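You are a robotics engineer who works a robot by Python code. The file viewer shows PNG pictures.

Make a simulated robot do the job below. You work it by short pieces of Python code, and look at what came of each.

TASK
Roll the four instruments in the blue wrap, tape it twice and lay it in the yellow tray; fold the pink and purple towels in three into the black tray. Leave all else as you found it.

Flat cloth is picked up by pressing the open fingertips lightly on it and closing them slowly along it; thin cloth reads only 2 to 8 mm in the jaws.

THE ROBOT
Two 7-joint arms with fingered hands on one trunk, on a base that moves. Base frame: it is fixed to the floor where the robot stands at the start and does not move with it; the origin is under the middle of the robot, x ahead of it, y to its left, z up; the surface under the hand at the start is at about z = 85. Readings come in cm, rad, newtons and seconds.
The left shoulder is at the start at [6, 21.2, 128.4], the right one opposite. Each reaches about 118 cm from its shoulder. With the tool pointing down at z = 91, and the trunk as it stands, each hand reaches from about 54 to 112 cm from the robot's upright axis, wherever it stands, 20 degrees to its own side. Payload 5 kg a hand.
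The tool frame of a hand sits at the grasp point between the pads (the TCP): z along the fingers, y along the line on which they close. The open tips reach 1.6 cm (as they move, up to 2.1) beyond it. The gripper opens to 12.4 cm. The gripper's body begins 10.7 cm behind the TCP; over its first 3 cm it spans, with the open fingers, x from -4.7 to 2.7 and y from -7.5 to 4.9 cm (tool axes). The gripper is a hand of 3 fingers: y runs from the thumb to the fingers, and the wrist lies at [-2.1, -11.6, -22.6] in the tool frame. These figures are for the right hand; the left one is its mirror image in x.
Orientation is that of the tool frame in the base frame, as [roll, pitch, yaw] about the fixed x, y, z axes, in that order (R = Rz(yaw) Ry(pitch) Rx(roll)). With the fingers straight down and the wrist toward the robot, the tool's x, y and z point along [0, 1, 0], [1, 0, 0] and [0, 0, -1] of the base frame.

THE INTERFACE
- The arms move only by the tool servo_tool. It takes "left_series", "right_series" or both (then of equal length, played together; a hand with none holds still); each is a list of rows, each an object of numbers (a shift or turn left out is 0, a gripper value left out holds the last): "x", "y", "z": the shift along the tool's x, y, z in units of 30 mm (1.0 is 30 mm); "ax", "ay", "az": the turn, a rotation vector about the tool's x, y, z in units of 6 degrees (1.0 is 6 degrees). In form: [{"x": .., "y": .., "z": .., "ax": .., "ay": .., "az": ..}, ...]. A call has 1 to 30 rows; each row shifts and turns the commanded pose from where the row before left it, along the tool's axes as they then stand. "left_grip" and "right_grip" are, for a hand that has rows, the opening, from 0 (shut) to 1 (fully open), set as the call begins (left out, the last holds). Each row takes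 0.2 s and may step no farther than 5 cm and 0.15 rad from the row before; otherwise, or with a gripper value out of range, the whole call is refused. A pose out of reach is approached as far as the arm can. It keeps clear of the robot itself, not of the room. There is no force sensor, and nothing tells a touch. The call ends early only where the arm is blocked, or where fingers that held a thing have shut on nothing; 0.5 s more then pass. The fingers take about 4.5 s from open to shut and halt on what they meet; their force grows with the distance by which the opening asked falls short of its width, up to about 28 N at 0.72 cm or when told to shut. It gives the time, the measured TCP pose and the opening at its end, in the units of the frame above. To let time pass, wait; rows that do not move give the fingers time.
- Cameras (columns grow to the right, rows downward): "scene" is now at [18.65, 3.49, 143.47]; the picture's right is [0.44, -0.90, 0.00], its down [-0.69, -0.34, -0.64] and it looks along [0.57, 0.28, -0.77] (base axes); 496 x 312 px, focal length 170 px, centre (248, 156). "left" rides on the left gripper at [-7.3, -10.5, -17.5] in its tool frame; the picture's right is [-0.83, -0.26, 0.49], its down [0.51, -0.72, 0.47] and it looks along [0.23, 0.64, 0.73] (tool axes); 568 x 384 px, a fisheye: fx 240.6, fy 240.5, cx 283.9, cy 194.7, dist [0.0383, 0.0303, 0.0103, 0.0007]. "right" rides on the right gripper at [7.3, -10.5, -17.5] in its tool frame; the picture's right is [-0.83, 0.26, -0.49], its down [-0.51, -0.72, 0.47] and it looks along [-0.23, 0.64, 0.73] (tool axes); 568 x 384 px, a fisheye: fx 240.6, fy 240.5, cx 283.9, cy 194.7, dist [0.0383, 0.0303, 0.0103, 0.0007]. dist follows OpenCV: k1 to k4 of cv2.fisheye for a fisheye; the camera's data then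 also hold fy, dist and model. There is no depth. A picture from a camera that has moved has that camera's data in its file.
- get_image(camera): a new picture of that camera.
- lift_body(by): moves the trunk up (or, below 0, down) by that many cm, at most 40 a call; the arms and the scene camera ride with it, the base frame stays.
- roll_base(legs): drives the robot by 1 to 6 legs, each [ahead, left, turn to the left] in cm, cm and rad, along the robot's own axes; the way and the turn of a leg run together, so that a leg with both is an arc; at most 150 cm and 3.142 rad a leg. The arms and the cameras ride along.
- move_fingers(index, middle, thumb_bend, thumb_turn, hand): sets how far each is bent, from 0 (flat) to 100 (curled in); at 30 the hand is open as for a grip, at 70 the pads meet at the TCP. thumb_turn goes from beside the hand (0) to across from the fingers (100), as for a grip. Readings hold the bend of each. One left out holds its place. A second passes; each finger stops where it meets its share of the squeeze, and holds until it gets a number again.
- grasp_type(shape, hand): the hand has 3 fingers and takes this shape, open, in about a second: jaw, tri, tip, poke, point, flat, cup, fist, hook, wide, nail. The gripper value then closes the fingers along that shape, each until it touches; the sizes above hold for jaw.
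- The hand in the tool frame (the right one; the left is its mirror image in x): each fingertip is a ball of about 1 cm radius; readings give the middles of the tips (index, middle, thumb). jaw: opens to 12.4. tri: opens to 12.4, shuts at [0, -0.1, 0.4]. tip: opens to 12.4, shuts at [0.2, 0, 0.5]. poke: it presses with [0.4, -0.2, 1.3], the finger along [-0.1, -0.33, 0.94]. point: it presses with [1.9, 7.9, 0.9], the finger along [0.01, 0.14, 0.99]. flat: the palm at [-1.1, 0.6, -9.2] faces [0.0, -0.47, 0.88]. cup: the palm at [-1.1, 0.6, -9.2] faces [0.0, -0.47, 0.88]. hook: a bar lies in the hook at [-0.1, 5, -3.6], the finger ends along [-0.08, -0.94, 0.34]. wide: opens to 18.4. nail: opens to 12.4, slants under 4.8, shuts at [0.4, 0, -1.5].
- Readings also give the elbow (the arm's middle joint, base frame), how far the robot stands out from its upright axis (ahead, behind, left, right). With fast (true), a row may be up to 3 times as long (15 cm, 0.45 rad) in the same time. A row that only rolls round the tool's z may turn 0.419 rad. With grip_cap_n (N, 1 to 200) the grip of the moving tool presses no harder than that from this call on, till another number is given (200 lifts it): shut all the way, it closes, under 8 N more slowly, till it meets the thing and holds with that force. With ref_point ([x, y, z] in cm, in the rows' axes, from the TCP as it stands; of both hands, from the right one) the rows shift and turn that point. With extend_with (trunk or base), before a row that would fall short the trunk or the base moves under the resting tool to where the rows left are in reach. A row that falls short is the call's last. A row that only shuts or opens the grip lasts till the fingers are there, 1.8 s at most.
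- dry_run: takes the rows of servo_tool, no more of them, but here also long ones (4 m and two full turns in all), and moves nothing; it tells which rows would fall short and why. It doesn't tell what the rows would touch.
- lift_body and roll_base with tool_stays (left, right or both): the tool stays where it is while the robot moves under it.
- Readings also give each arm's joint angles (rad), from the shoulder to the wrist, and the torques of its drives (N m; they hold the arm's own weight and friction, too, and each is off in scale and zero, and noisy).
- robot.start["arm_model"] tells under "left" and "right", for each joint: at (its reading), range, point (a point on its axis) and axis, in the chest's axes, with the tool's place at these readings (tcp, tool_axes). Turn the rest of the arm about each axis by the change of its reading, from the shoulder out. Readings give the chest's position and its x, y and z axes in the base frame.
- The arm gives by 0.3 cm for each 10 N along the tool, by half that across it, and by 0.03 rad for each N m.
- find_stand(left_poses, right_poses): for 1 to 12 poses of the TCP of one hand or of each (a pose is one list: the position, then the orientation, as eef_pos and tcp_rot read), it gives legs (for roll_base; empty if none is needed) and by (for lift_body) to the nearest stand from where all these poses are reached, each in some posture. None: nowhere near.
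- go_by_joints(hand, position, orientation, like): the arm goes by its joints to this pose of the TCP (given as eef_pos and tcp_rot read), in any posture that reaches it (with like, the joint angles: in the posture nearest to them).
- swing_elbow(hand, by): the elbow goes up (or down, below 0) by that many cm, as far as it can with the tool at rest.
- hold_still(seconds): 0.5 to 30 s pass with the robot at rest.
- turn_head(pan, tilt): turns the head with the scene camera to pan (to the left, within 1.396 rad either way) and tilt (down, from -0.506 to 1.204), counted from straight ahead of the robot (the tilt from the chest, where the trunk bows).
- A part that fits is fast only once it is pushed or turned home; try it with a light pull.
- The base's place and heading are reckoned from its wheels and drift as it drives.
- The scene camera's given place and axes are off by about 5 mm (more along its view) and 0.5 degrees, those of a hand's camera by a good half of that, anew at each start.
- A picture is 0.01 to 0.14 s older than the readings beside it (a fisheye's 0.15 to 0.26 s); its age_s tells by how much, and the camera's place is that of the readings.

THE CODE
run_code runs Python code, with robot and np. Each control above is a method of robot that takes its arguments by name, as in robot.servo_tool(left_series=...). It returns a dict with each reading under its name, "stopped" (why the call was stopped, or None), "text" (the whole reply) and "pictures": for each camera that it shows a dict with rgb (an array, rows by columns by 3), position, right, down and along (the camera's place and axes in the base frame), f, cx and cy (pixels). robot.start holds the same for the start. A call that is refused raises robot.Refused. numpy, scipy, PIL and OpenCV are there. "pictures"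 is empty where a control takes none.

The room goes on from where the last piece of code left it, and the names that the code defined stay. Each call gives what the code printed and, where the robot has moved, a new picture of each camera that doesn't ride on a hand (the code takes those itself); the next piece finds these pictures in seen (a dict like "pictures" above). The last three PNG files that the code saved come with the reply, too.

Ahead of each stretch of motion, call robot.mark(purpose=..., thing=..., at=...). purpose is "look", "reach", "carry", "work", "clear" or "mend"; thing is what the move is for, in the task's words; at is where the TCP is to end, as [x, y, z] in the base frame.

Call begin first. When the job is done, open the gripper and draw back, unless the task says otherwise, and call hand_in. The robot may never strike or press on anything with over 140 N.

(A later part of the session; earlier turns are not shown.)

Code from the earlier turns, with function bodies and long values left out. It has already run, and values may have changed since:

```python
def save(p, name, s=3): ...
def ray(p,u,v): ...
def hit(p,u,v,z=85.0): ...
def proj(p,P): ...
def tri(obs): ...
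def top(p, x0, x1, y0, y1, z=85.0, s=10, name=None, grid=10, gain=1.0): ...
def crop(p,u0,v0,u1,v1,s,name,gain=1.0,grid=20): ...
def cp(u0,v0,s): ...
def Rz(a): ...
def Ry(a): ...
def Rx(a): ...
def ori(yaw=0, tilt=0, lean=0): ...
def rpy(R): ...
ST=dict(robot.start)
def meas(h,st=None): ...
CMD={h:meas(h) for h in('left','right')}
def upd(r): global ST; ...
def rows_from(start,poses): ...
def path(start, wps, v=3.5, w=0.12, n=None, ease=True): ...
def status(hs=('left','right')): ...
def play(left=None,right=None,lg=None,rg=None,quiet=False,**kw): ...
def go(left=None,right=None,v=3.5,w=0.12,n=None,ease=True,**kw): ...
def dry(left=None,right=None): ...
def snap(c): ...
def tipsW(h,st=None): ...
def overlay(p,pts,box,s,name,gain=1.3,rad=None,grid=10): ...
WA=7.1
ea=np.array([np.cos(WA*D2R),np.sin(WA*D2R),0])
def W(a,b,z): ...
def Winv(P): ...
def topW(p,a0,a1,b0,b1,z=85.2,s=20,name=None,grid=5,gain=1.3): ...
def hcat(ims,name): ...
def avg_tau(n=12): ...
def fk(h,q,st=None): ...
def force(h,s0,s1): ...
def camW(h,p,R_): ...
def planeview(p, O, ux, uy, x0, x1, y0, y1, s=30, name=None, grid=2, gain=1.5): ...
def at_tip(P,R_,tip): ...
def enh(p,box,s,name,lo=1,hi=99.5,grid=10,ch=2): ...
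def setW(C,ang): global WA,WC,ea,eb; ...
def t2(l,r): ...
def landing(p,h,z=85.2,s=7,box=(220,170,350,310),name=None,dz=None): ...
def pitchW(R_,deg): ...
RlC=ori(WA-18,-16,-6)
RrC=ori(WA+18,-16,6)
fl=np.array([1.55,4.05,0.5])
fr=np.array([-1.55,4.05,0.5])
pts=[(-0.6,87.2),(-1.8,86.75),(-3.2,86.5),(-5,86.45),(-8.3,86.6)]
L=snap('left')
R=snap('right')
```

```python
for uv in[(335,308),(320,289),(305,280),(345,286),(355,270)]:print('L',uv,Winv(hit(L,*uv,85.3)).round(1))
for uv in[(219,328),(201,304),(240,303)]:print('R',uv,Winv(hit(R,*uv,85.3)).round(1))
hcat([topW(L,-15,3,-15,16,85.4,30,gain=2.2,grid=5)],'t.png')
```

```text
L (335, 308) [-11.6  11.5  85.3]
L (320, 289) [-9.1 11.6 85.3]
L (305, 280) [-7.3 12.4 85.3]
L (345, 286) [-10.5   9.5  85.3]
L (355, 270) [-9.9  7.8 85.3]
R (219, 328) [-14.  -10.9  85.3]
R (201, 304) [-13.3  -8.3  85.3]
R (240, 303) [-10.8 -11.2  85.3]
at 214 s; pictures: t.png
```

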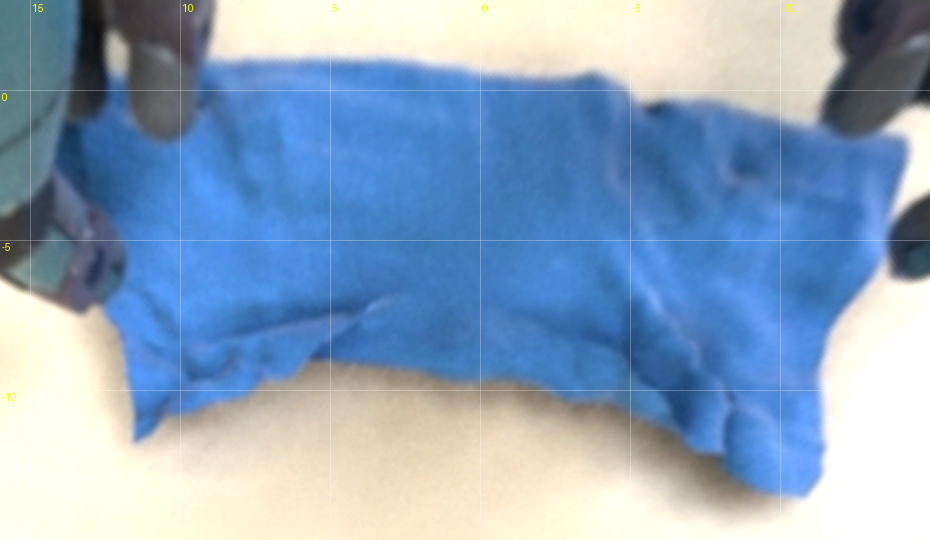

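```python
robot.mark(purpose='work',thing='loose edge of the blue wrap',at=list(W(-10,0,87)))
TH=np.array([0,-2.35,0.36]);Ra=ori(WA-14,15);Rb=ori(WA+14,15)
go(left=[at_tip(W(-9.9,10.6,87.9),Ra,TH),at_tip(W(-10.0,10.6,86.6),Ra,TH)],right=[at_tip(W(-12.7,-9.9,87.9),Rb,TH),at_tip(W(-12.8,-9.9,86.5),Rb,TH)],v=2.5,quiet=True)
s0=dict(ST)
go(left=[at_tip(W(-10.0,10.6,85.95),Ra,TH)],right=[at_tip(W(-12.8,-9.9,85.9),Rb,TH)],n=1,quiet=True)
print(force('left',s0,ST),force('right',s0,ST))
go(left=[at_tip(W(-11.0,12.6,85.95),Ra,TH)],right=[at_tip(W(-13.0,-11.9,85.9),Rb,TH)],n=4,quiet=True)
print(force('left',s0,ST),force('right',s0,ST))
for h in('left','right'):print(h,[Winv(t).round(2) for t in tipsW(h)])
L=snap('left'); R=snap('right')
save(R,'r.png',2)
hcat([topW(L,-16,4,-16,17,85.4,18,gain=2.0),topW(R,-16,4,-16,17,85.4,18,gain=2.0)],'t.png')
enh(R,(90,100,330,300),5,'l.png',grid=20)
```

```text
[ 1.6 -0.3  3.1] [-0.9 -0.2  6.8]
[ 1.4 -1.8  5.2] [0.3 1.5 7.7]
left [array([-6.76, 10.59, 87.06]), array([-6.22, 13.1 , 87.16]), array([-10.87,  12.43,  86.2 ])]
right [array([-8.97, -9.84, 87.12]), array([ -8.25, -12.29,  87.13]), array([-12.88, -11.63,  86.24])]
at 217 s; pictures: scene, r.png, t.png, l.png
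```

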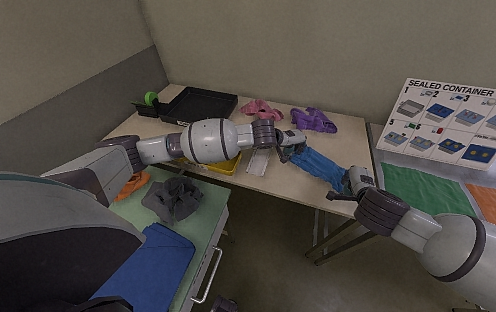

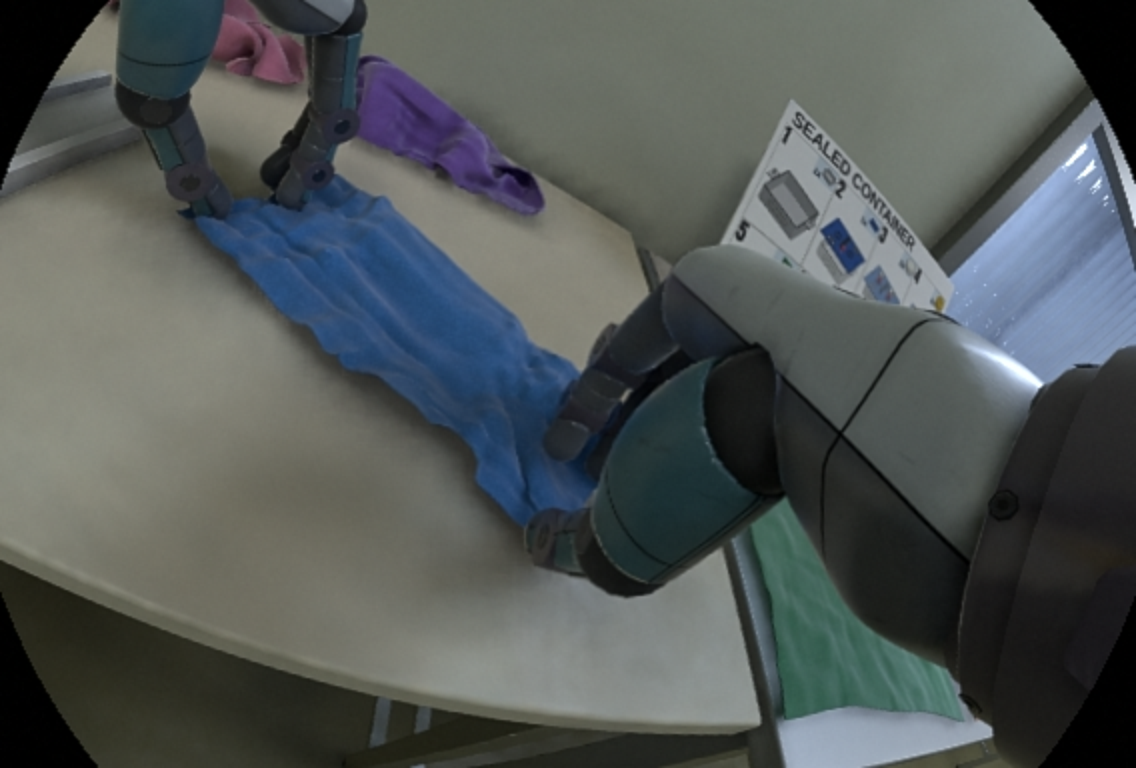

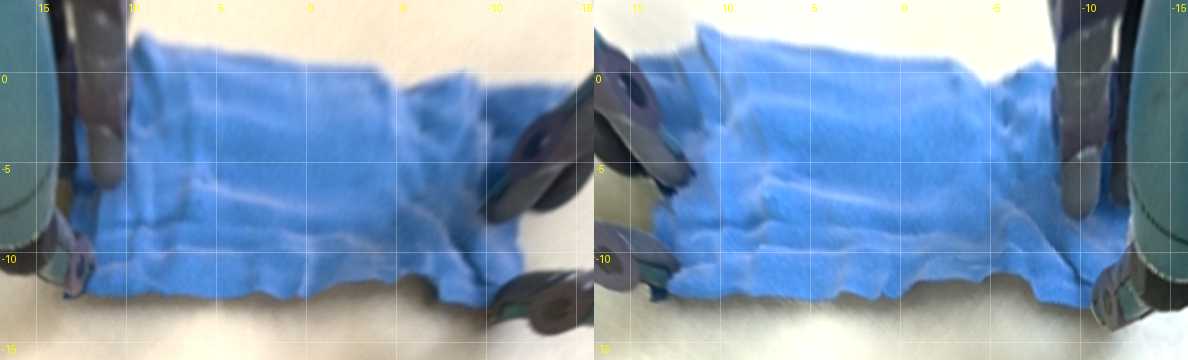

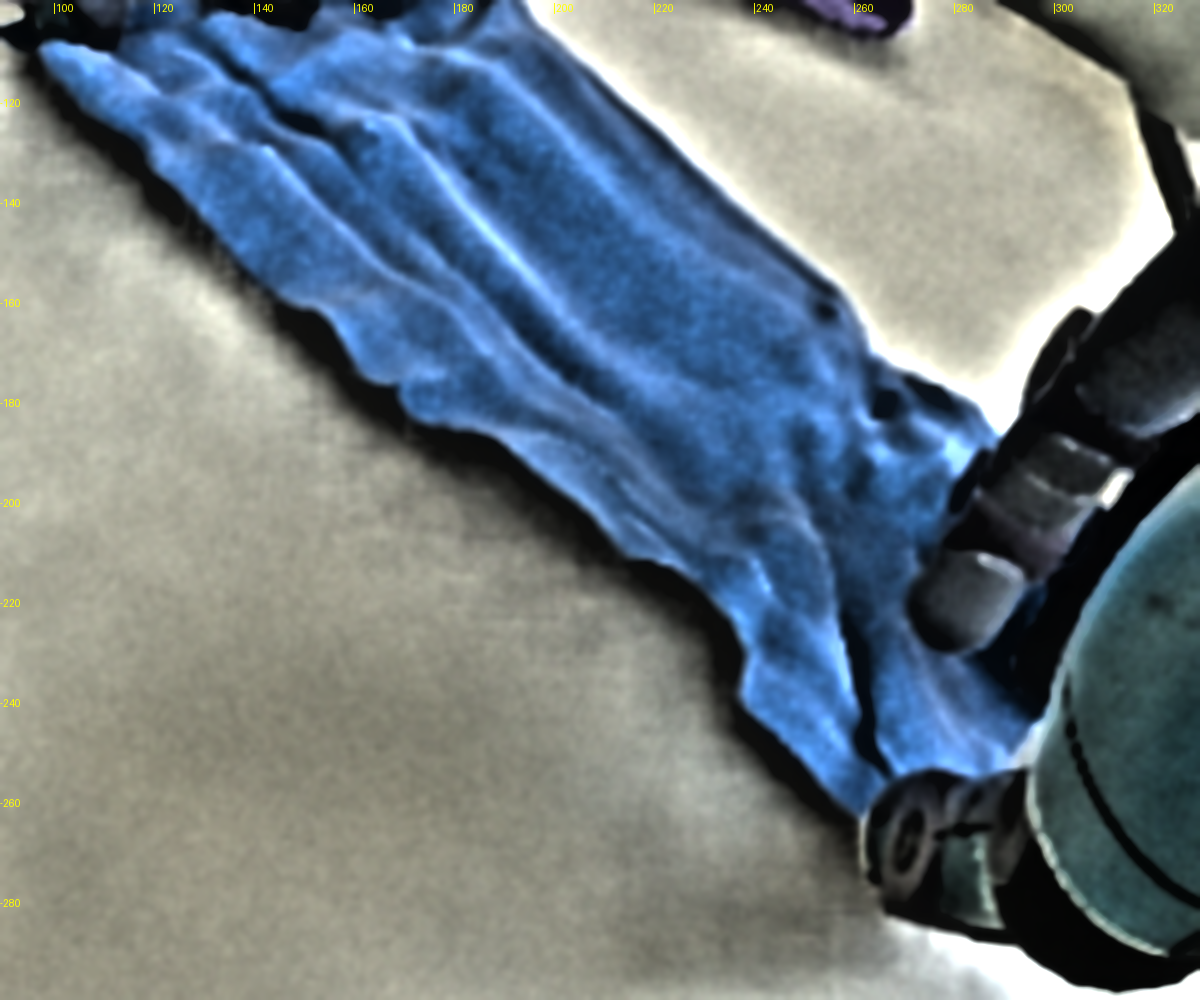

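```python
for yy in(90,105):
    print('yaw off',yy)
    A=ori(WA-yy,0);B=ori(WA+yy,0)
    seq=[(-4.7,89,0),(-4.7,86.6,0),(-3,90,-15),(0.5,91,-30),(4,89.5,-45),(5,87.6,-50)]
    dry(left=[(W(a,10.5,z),pitchW(A,p)) for a,z,p in seq],right=[(W(a,-10,z),pitchW(B,p)) for a,z,p in seq])
```

```text
yaw off 90
left hand would fall short: row 5, 6 (row 5: the arm is stretched; short by 3.2 cm and 0.227 rad; no clear posture reaches the last pose from here; it does with the base 10.0 cm ahead and 0.0 to the left and the trunk moved by -30.0; with extend_with the robot looks for a place from which the rows are in reach)
left fingertips at the last pose, as now bent (base frame): [[81.1, -0.8, 87.8], [82.6, -1.2, 85.9], [82.9, 3.4, 87.3]]
right fingertips at the last pose, as now bent (base frame): [[76.8, -16.3, 88.0], [78.3, -16.6, 86.1], [76.3, -20.7, 87.5]]
yaw off 105
left hand would fall short: row 4, 5, 6 (row 4: joint 6 at its end (1 is at the shoulder); short by 0.5 cm and 0.035 rad; no clear posture reaches the last pose from here; it does with the base 10.0 cm ahead and 0.0 to the left and the trunk moved by -30.0; with extend_with the robot looks for a place from which the rows are in reach)
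right hand would fall short: row 6 (row 6: joint 5 at its end (1 is at the shoulder); short by 1.2 cm and 0.052 rad; the last pose is in reach with the trunk moved by -5.0 cm; with extend_with the robot looks for a place from which the rows are in reach)
left fingertips at the last pose, as now bent (base frame): [[80.9, -0.4, 88.2], [82.2, -1.4, 86.3], [83.3, 3.2, 86.8]]
right fingertips at the last pose, as now bent (base frame): [[76.4, -16.5, 88.4], [78.0, -16.2, 86.6], [76.6, -20.8, 87.1]]
at 217 s; pictures: scene
```

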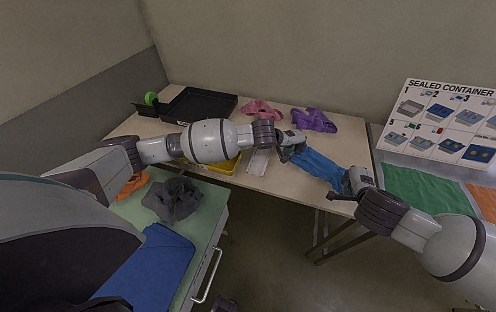

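```python
yy=95
A=ori(WA-yy,0);B=ori(WA+yy,0)
seq=[(-4.7,89,0),(-4.7,86.6,0),(-4.7,89,-8),(-4.5,91.3,-20),(-2,90.3,-32),(0,87.6,-42)]
dry(left=[(W(a,10.5,z),pitchW(A,p)) for a,z,p in seq],right=[(W(a,-10,z),pitchW(B,p)) for a,z,p in seq])
robot.mark(purpose='reach',thing='ends of the blue roll',at=list(W(-4.8,0,89)))
go(left=[(CMD['left'][0]+[0,0,1.8],CMD['left'][1]),(W(-6.5,11.3,90),ori(WA-55,7)),(W(-4.7,10.8,89.3),A)],right=[(CMD['right'][0]+[0,0,1.8],CMD['right'][1]),(W(-7.5,-11,90),ori(WA+55,7)),(W(-5,-10.3,89.3),B)],w=0.135)
L=snap('left'); R=snap('right')
crop(L,200,60,440,330,4,'l.png',gain=1.8);crop(R,130,60,370,330,4,'r.png',gain=1.8)
hcat([topW(L,-16,4,-16,17,85.4,18,gain=2.0),topW(R,-16,4,-16,17,85.4,18,gain=2.0)],'t.png')
```

```text
left hand would fall short: row 6 (row 6: joint 6 at its end (1 is at the shoulder); short by 2.2 cm and 0.105 rad; the last pose is in reach with the trunk moved by -10.0 cm; with extend_with the robot looks for a place from which the rows are in reach)
left fingertips at the last pose, as now bent (base frame): [[76.1, 0.7, 87.8], [77.8, 0.0, 86.1], [78.3, 4.7, 87.2]]
right fingertips at the last pose, as now bent (base frame): [[71.8, -15.0, 88.0], [73.6, -15.2, 86.3], [71.6, -19.4, 87.4]]
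left t 220.8 pos [73.3   3.91 89.09] err [ 0.11 -0.06 -0.21] rot err [-0.1  0.   0.1] w 2.38 tips [[-0.96, 2.21, 0.6], [1.61, 2.16, 0.49], [0.04, -2.24, 0.36]] 
   q [1.557, 0.539, -1.257, 1.381, 1.805, -1.333, -1.21] tau [43.29, 4.26, 18.56, 4.16, 1.05, 0.07, 0.17] elbow [45.61, 42.81, 112.11] bend [61.0, 62.0, 62.0, 100.0]
right t 220.8 pos [ 67.36 -16.34  89.29] err [ 0.03 -0.04 -0.01] rot err [ 0.1  0.1 -0.2] w 2.74 tips [[0.94, 2.15, 0.54], [-1.61, 2.27, 0.56], [0.02, -2.35, 0.21]] 
   q [1.834, 0.942, -1.738, 1.768, 1.883, -0.791, -0.771] tau [40.4, 1.72, 19.06, 2.51, 1.14, 0.54, 0.23] elbow [36.59, -57.8, 123.5] bend [62.0, 62.0, 61.0, 100.0]
at 221 s; pictures: scene, l.png, r.png, t.png
```

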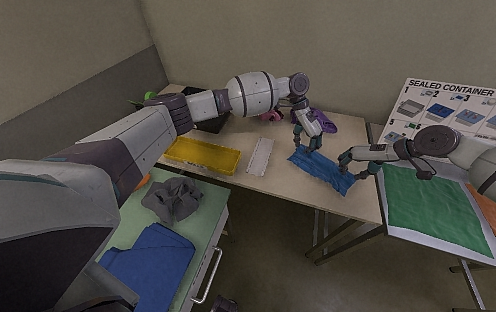

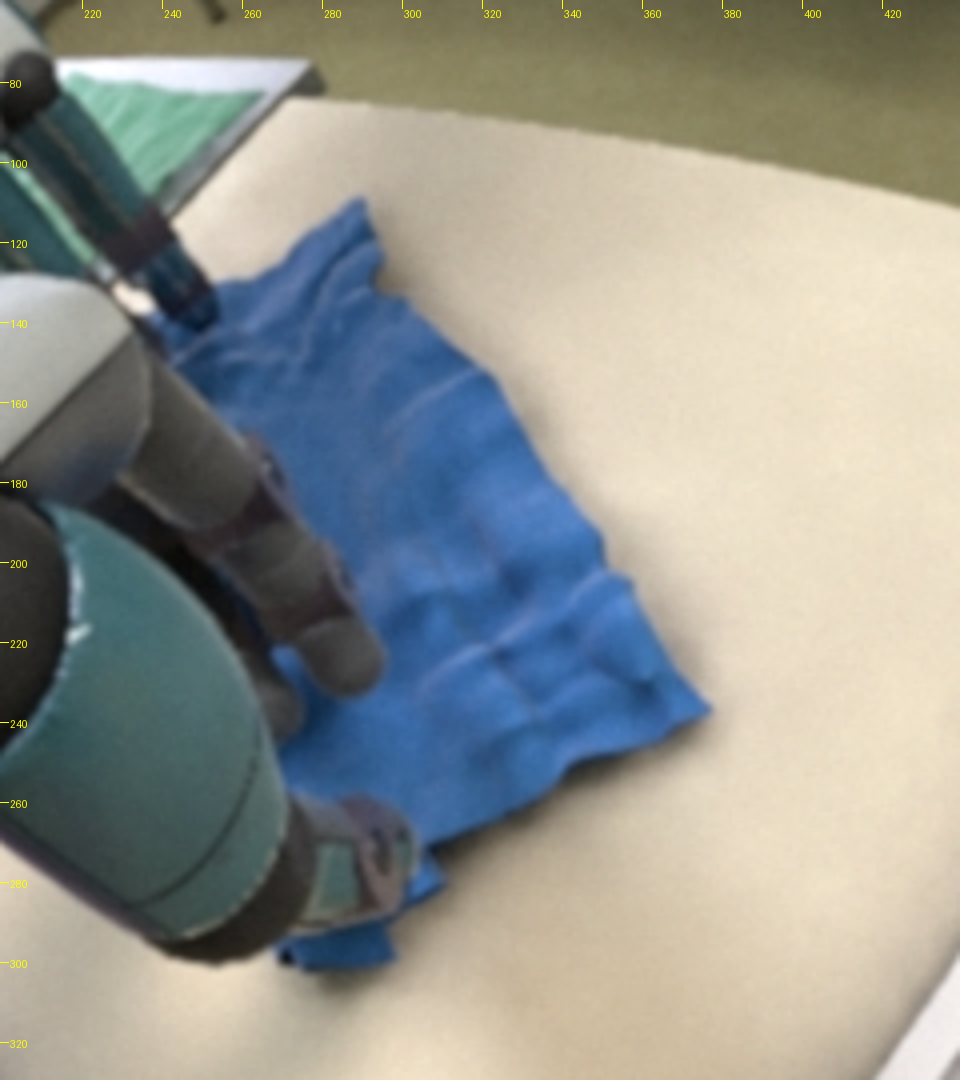

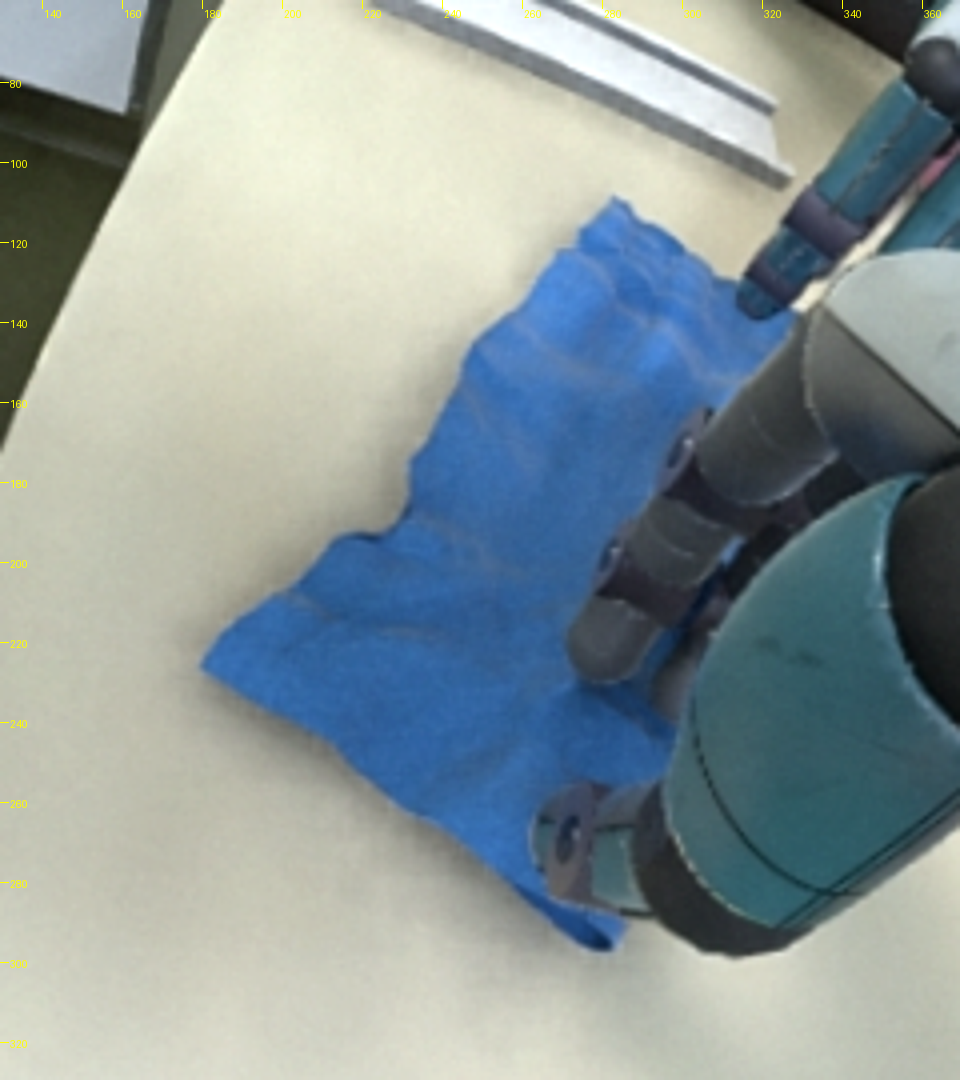

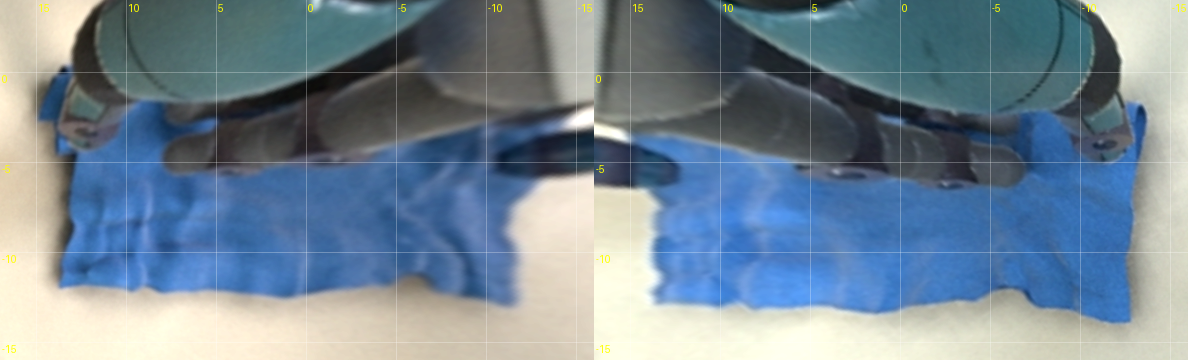

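```python
A=ori(WA-93,-0.3);B=pitchW(ori(WA+93,1.3),5)
pl=(W(-3.5,10.35,86.4),A);pr=(W(-5.1,-10.0,86.35),B)
go(left=[(pl[0]+[0,0,1.4],A)],right=[(pr[0]+[0,0,1.4],B)],lg=0.19,rg=0.19,n=2,quiet=True)
s0=dict(ST)
go(left=[pl],right=[pr],n=2,quiet=True)
print(force('left',s0,ST),force('right',s0,ST))
for h in('left','right'):print(h,[Winv(t).round(2) for t in tipsW(h)])
robot.mark(purpose='work',thing='blue roll',at=list(W(-4.3,0,88.5)))
play(left=[pl]*2,right=[pr]*2,lg=0,rg=0,grip_cap_n=20)
go(left=[(W(-3.5,10.2,88.4),pitchW(A,-5))],right=[(W(-5.0,-9.8,88.3),pitchW(B,-8))],v=0.8)
print(force('left',s0,ST),force('right',s0,ST))
L=snap('left'); R=snap('right');S=snap('scene')
crop(L,200,60,440,330,4,'l.png',gain=1.8);crop(R,130,60,370,330,4,'r.png',gain=1.8)
crop(S,275,120,375,205,8,'t.png',gain=1.6)
```

```text
[ 1.4 -0.   7.1] [-2.8  0.8 24.4]
left [array([-4.49,  8.28, 85.99]), array([-1.99,  8.24, 86.13]), array([-3.32, 12.56, 86.16])]
right [array([-6.01, -7.83, 87.  ]), array([-3.66, -7.55, 87.25]), array([ -4.96, -12.07,  86.97])]
left t 224.7 pos [74.29  3.12 86.45] err [ 0.06 -0.1   0.05] rot err [-0.   0.2  0.1] w 0.0 tips [[-1.09, -0.35, 0.32], [1.64, 0.46, 0.44], [0.19, -0.65, 0.27]] 
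   q [1.532, 0.506, -1.26, 1.326, 1.777, -1.304, -1.211] tau [40.29, 5.18, 14.34, 2.45, 0.49, 0.01, 0.12] elbow [45.8, 41.41, 110.9] bend [71.0, 71.0, 70.0, 100.0]
right t 224.7 pos [ 67.27 -15.91  86.61] err [-0.04  0.07  0.26] rot err [ 0.1 -0.1  0. ] w 0.0 tips [[1.12, 0.37, 0.52], [-1.61, 0.24, 0.39], [-0.04, -0.53, 0.25]] 
   q [1.798, 0.956, -1.761, 1.813, 1.742, -0.665, -0.705] tau [34.97, 1.88, 15.93, 1.76, 0.41, 0.33, 0.28] elbow [35.92, -58.3, 122.51] bend [70.0, 72.0, 70.0, 100.0]
left t 226.2 pos [74.35  3.05 88.22] err [ 0.16 -0.03 -0.18] rot err [0.2 0.2 0.1] w 0.0 tips [[-1.25, -0.21, 0.24], [1.64, 0.46, 0.44], [0.21, -0.62, 0.35]] 
   q [1.567, 0.475, -1.258, 1.271, 1.819, -1.391, -1.176] tau [43.23, 2.73, 16.72, 4.96, 1.17, 0.01, 0.15] elbow [46.99, 39.99, 111.79] bend [72.0, 71.0, 70.0, 100.0]
right t 226.2 pos [ 67.54 -15.82  88.35] err [ 0.08 -0.    0.05] rot err [-0.1  0.1  0.1] w 0.0 tips [[0.91, 0.72, 0.5], [-1.56, 0.4, 0.43], [-0.11, -0.72, 0.28]] 
   q [1.812, 0.929, -1.73, 1.733, 1.932, -0.789, -0.773] tau [38.96, 2.06, 18.47, 3.36, 0.72, 0.55, 0.29] elbow [36.99, -57.39, 122.7] bend [70.0, 71.0, 70.0, 100.0]
[ 1.  -0.4  0.4] [ 0.8  0.9 -0.5]
at 227 s; pictures: scene, l.png, r.png, t.png
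```

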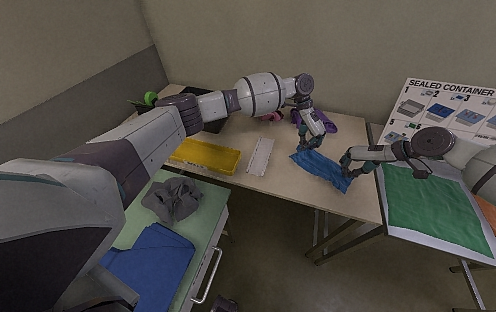

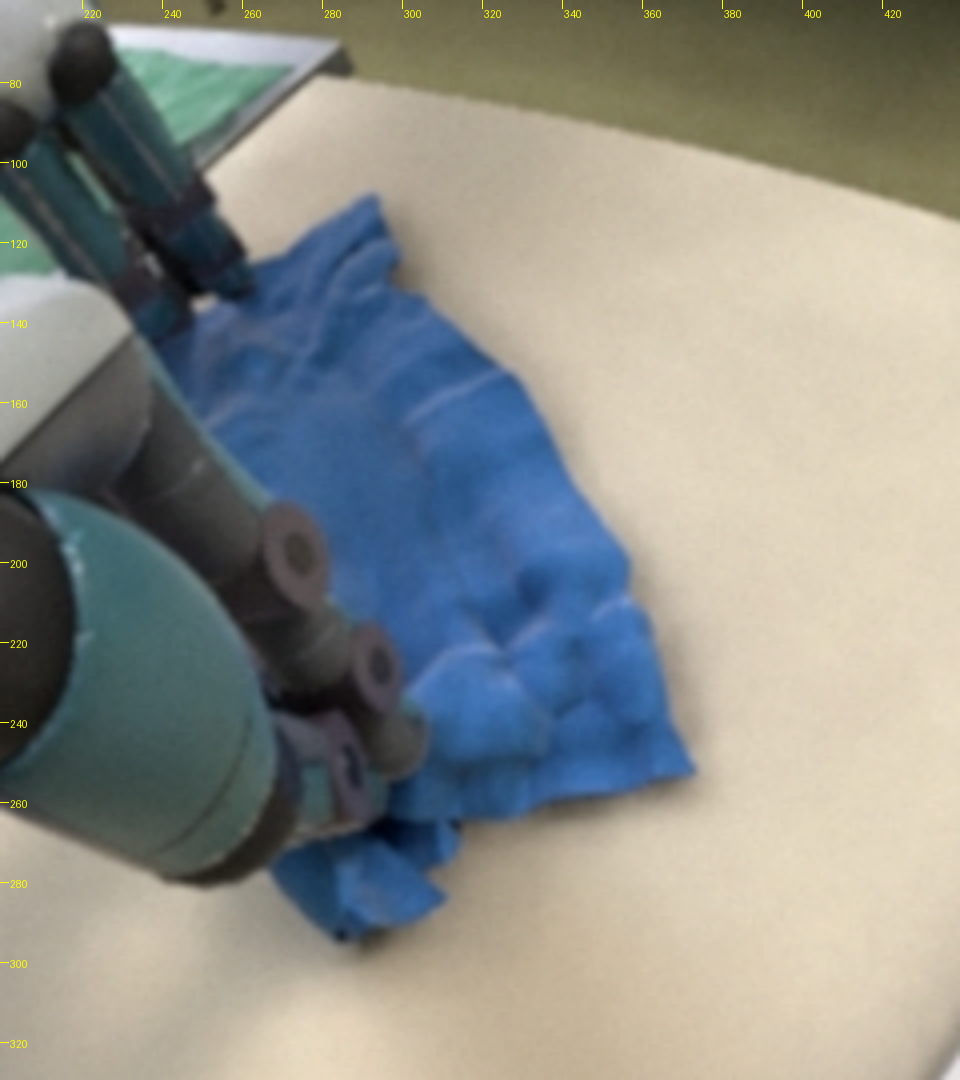

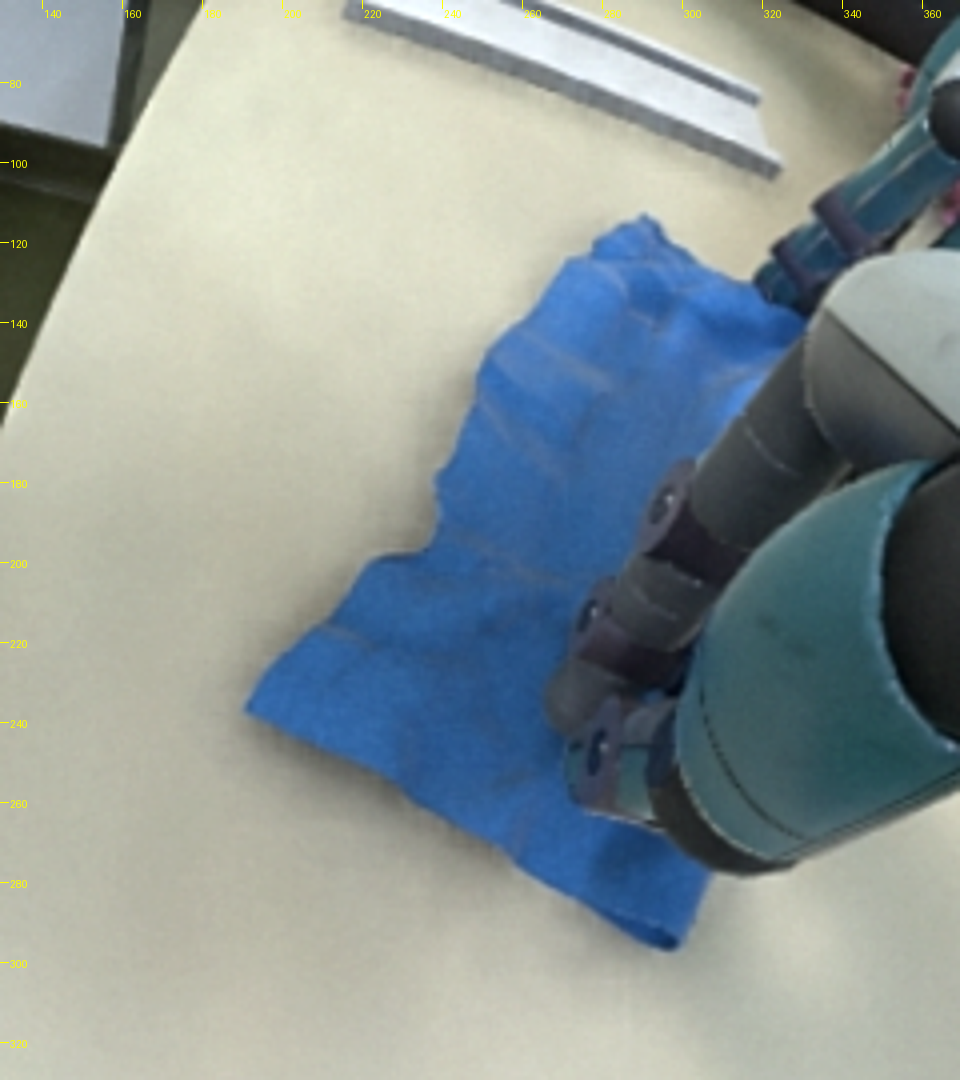

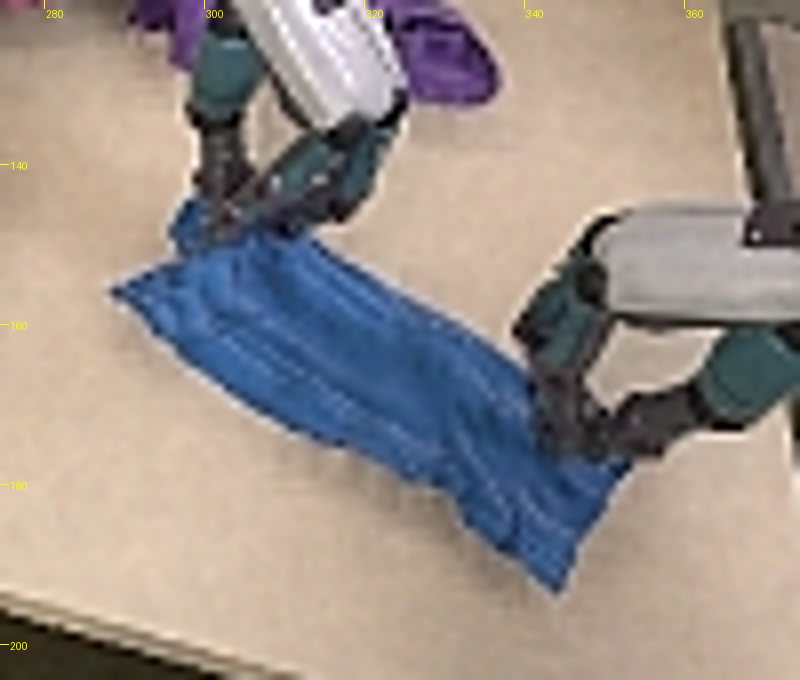

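```python
enh(L,(250,200,380,305),9,'l.png',grid=10)
enh(R,(250,90,360,190),9,'r.png',grid=10)
enh(L,(220,95,340,190),9,'t.png',grid=10)
for uv in[(311,284),(286,293),(313,272),(314,264),(330,262),(372,252)]:print('L',uv,Winv(hit(L,*uv,85.4)).round(1),Winv(hit(L,*uv,86.4)).round(1))
for uv in[(298,296),(272,281),(255,272),(191,237),(307,277)]:print('R',uv,Winv(hit(R,*uv,85.3)).round(1))
```

```text
L (311, 284) [-3.8 13.9 85.4] [-4.1 14.2 86.4]
L (286, 293) [-1.3 13.6 85.4] [-1.6 14.  86.4]
L (313, 272) [-4.5 12.9 85.4] [-4.6 13.3 86.4]
L (314, 264) [-4.8 12.2 85.4] [-5.  12.7 86.4]
L (330, 262) [-6.3 12.8 85.4] [-6.4 13.2 86.4]
L (372, 252) [-10.   13.9  85.4] [-10.   14.3  86.4]
R (298, 296) [ -1.1 -12.6  85.3]
R (272, 281) [ -4.1 -12.3  85.3]
R (255, 272) [ -6.  -12.3  85.3]
R (191, 237) [-12.7 -12.4  85.3]
R (307, 277) [ -0.7 -10.2  85.3]
at 227 s; pictures: l.png, r.png, t.png
```

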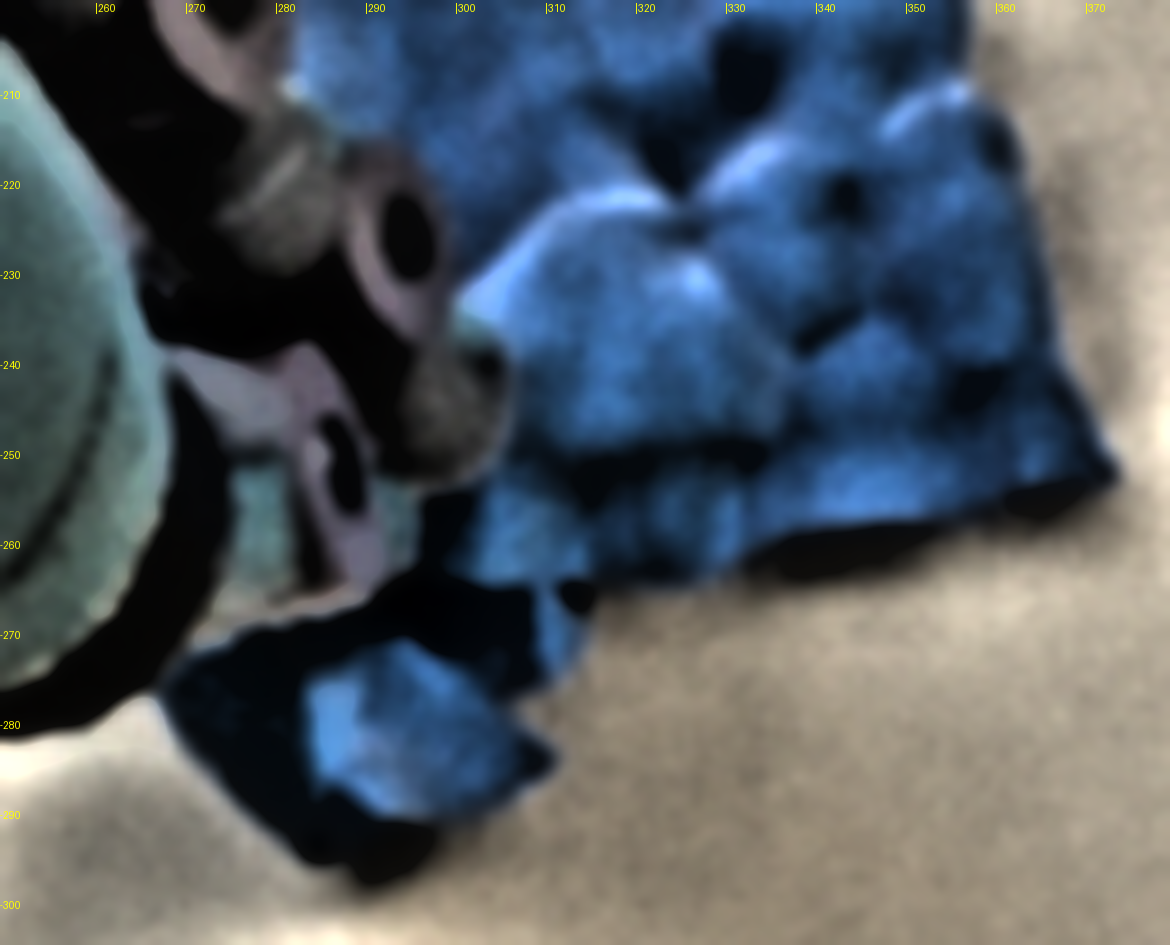

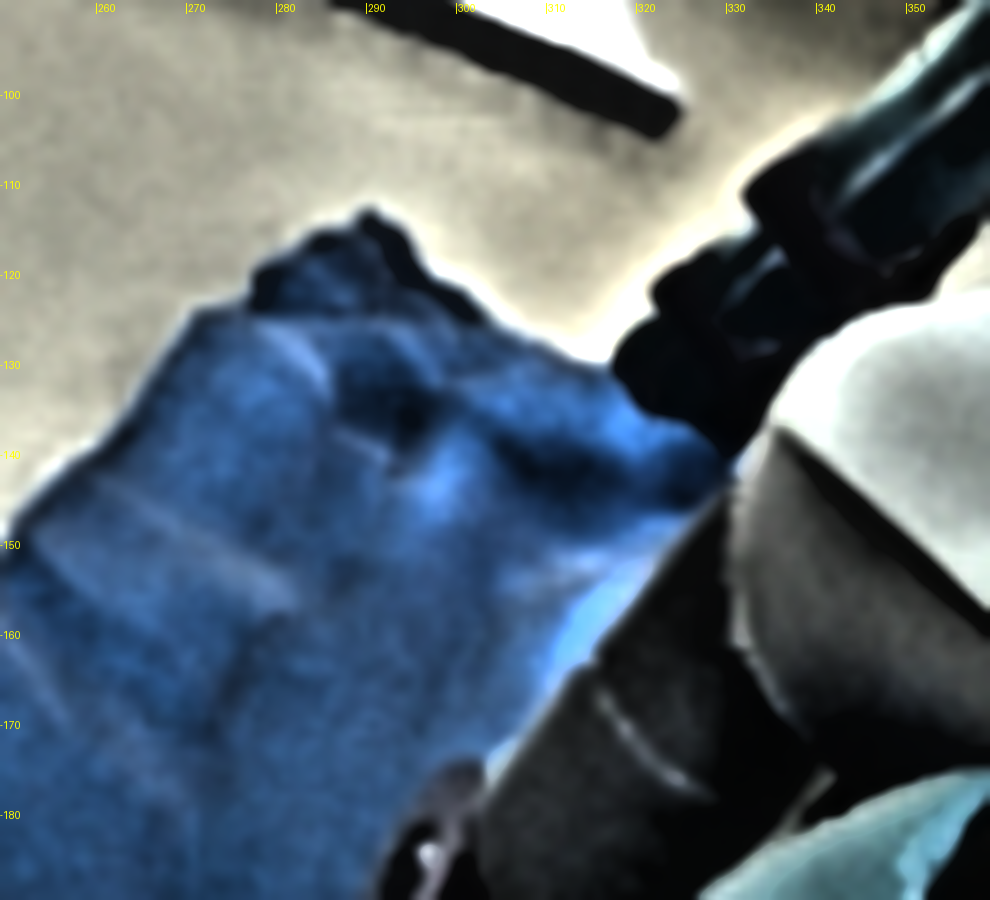

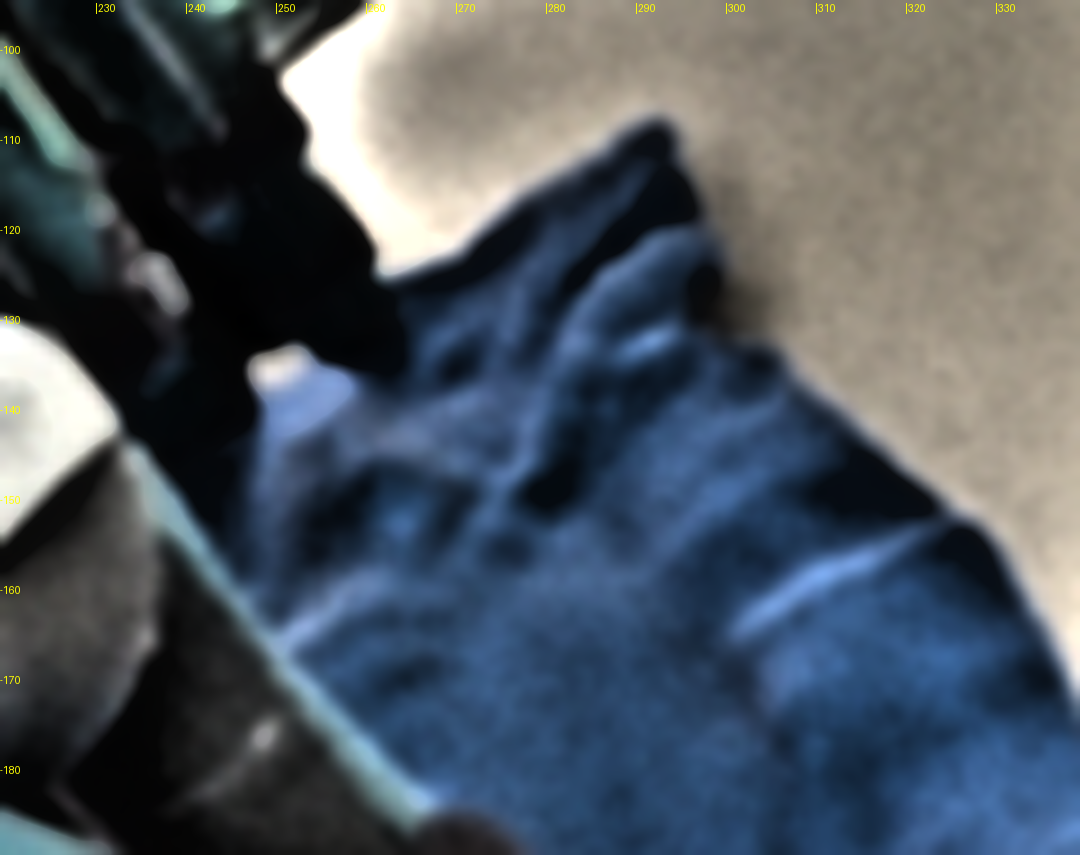

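```python
from scipy.optimize import brentq
def lvl(yaw,pitch,s,h='right',bias=0.0):
    sg=1 if h=='right' else -1
    ix=np.array([0.92*sg,s/2,0.5]);th=np.array([0,-s/2,0.32])
    def f(t):
        Q=pitchW(ori(yaw,t),pitch);return ((Q@ix)[2]-1.0)-((Q@th)[2]-1.1)-bias
    t=brentq(f,-30,40);Q=pitchW(ori(yaw,t),pitch);return Q,t,-((Q@th)[2]-1.1)
for s in(4.4,3.4,2.6):print(s,lvl(WA+90,28,s)[1:])
B,t,dz=lvl(WA+90,28,4.4)
robot.mark(purpose='mend',thing='right end of the blue roll',at=list(W(-5,-9.8,86.3)))
go(right=[(W(-5.0,-9.8,87.6),B)],rg=0.2,n=5,quiet=True)
s0=dict(ST);print([Winv(t).round(2) for t in tipsW('right')])
go(right=[(W(-5.0,-9.8,85.15+dz),B)],n=2,quiet=True)
print(force('right',s0,ST),[Winv(t).round(2) for t in tipsW('right')],meas('right')[0]-CMD['right'][0])
R=snap('right');landing(R,'right',box=(200,170,350,320),s=6,name='r.png');
```

```text
4.4 (7.239567426320839, np.float64(1.6250794681914988))
3.4 (9.369359398289516, np.float64(1.6231360081106057))
2.6 (12.253450737248354, np.float64(1.6197182719960135))
[array([-5.6 , -7.49, 87.1 ]), array([-3.5 , -7.53, 88.11]), array([ -4.69, -12.05,  87.08])]
[0.6 0.  0.7] [array([-5.59, -7.47, 86.29]), array([-3.5 , -7.51, 87.3 ]), array([ -4.69, -12.03,  86.27])] [0.06763883 0.05763339 0.04492053]
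at 229 s; pictures: scene, tmp.png, r.png
```

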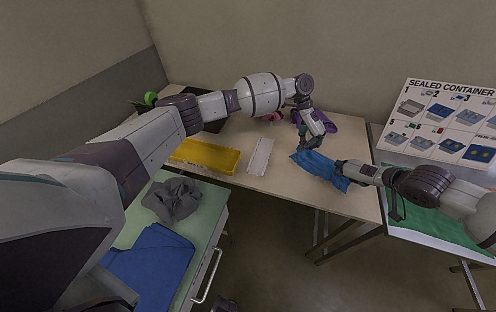

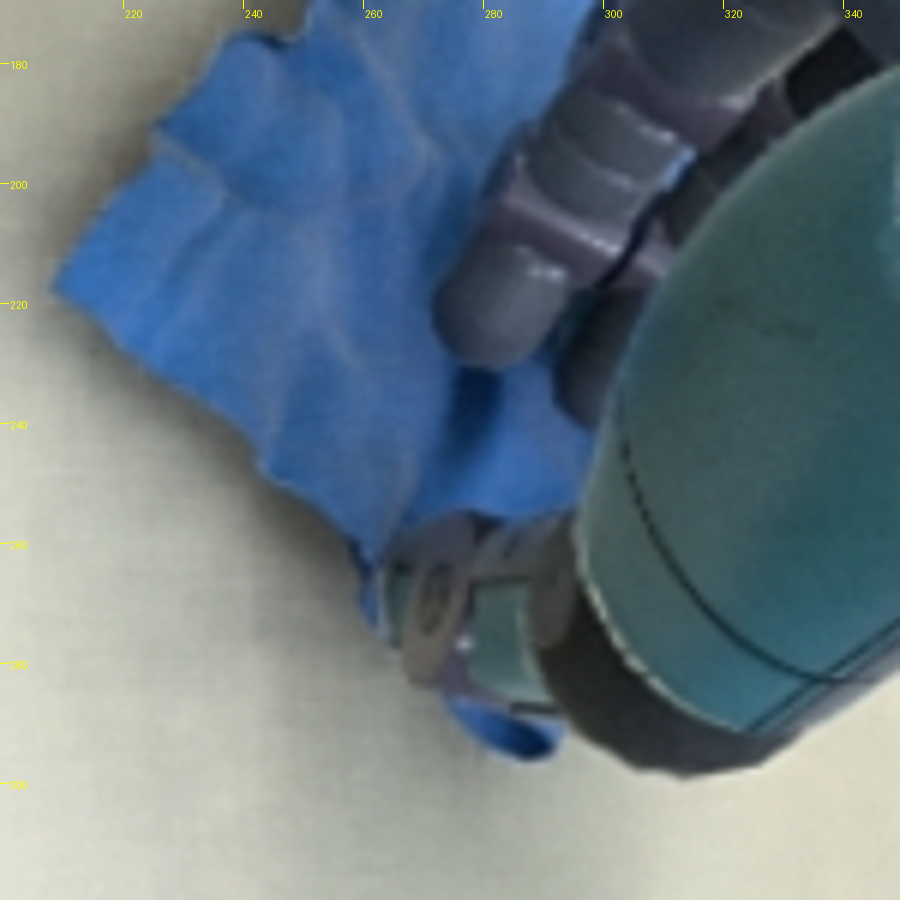

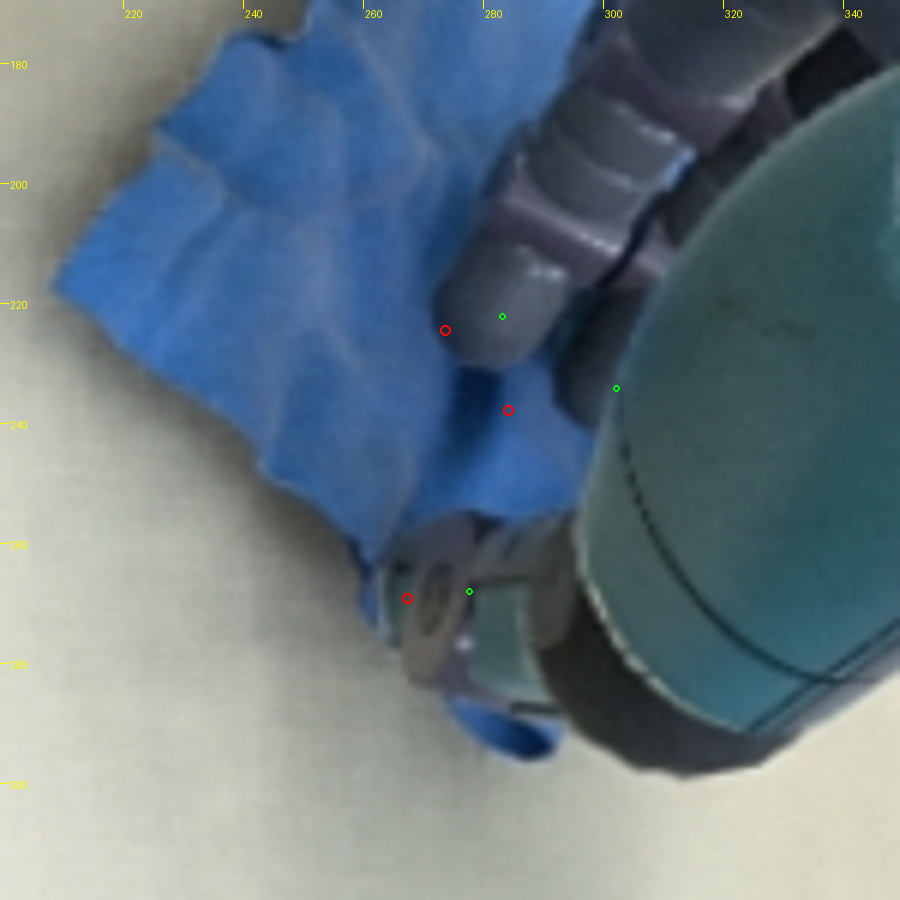

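```python
go(right=[(W(-4.6,-9.4,86.8),B),(W(-4.6,-9.4,86.35),B)],n=2,ease=False,quiet=True)
print(force('right',s0,ST),[Winv(t).round(2) for t in tipsW('right')],meas('right')[0]-CMD['right'][0])
F=force('right',s0,ST)
if 2.5<F[2]<16:
    ps=[(W(-4.6,-9.4,86.35),lvl(WA+90,28,s)[0]) for s in(4.3,3.8,3.3,2.9,2.7,2.7)]
    play(right=ps,rg=0,grip_cap_n=20)
    B2=ps[-1][1]
    go(right=[(W(-4.6,-9.4,88.5),pitchW(B2,-14))],v=0.8)
    print(force('right',s0,ST))
    L=snap('left'); R=snap('right');S=snap('scene')
    crop(L,200,60,440,330,4,'l.png',gain=1.8);crop(R,130,60,370,330,4,'r.png',gain=1.8)
    crop(S,275,120,375,205,8,'t.png',gain=1.6)
```

```text
[-1.8 -1.7  7.9] [array([-5.3 , -7.14, 86.15]), array([-3.19, -7.11, 87.25]), array([ -4.23, -11.5 ,  86.28])] [-0.01373336  0.07735965  0.42      ]
right t 232.0 pos [ 68.09 -15.39  86.89] err [0.14 0.15 0.54] rot err [ 0.3 -0.5 -0.1] w 0.0 tips [[1.18, -0.2, 0.32], [-1.48, 0.33, 0.51], [-0.16, -0.82, 0.35]] 
   q [1.735, 1.068, -1.805, 1.991, 1.019, -0.269, -0.332] tau [23.96, 4.34, 8.34, 2.56, 0.29, -0.65, 0.2] elbow [31.19, -61.39, 121.19] bend [71.0, 71.0, 70.0, 100.0]
right t 233.6 pos [ 68.   -15.53  88.46] err [ 0.05  0.01 -0.04] rot err [-0.2  0.1  0. ] w 0.0 tips [[0.8, 0.13, 0.36], [-1.48, 0.55, 0.51], [-0.49, -0.9, 0.37]] 
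   q [1.93, 1.019, -1.965, 1.899, 1.822, -0.333, -0.833] tau [37.25, 0.74, 19.09, 3.09, 0.42, 1.05, 0.25] elbow [33.8, -60.21, 125.79] bend [71.0, 70.0, 70.0, 100.0]
[ 1.7  0.1 -3.1]
at 234 s; pictures: scene, l.png, r.png, t.png
```

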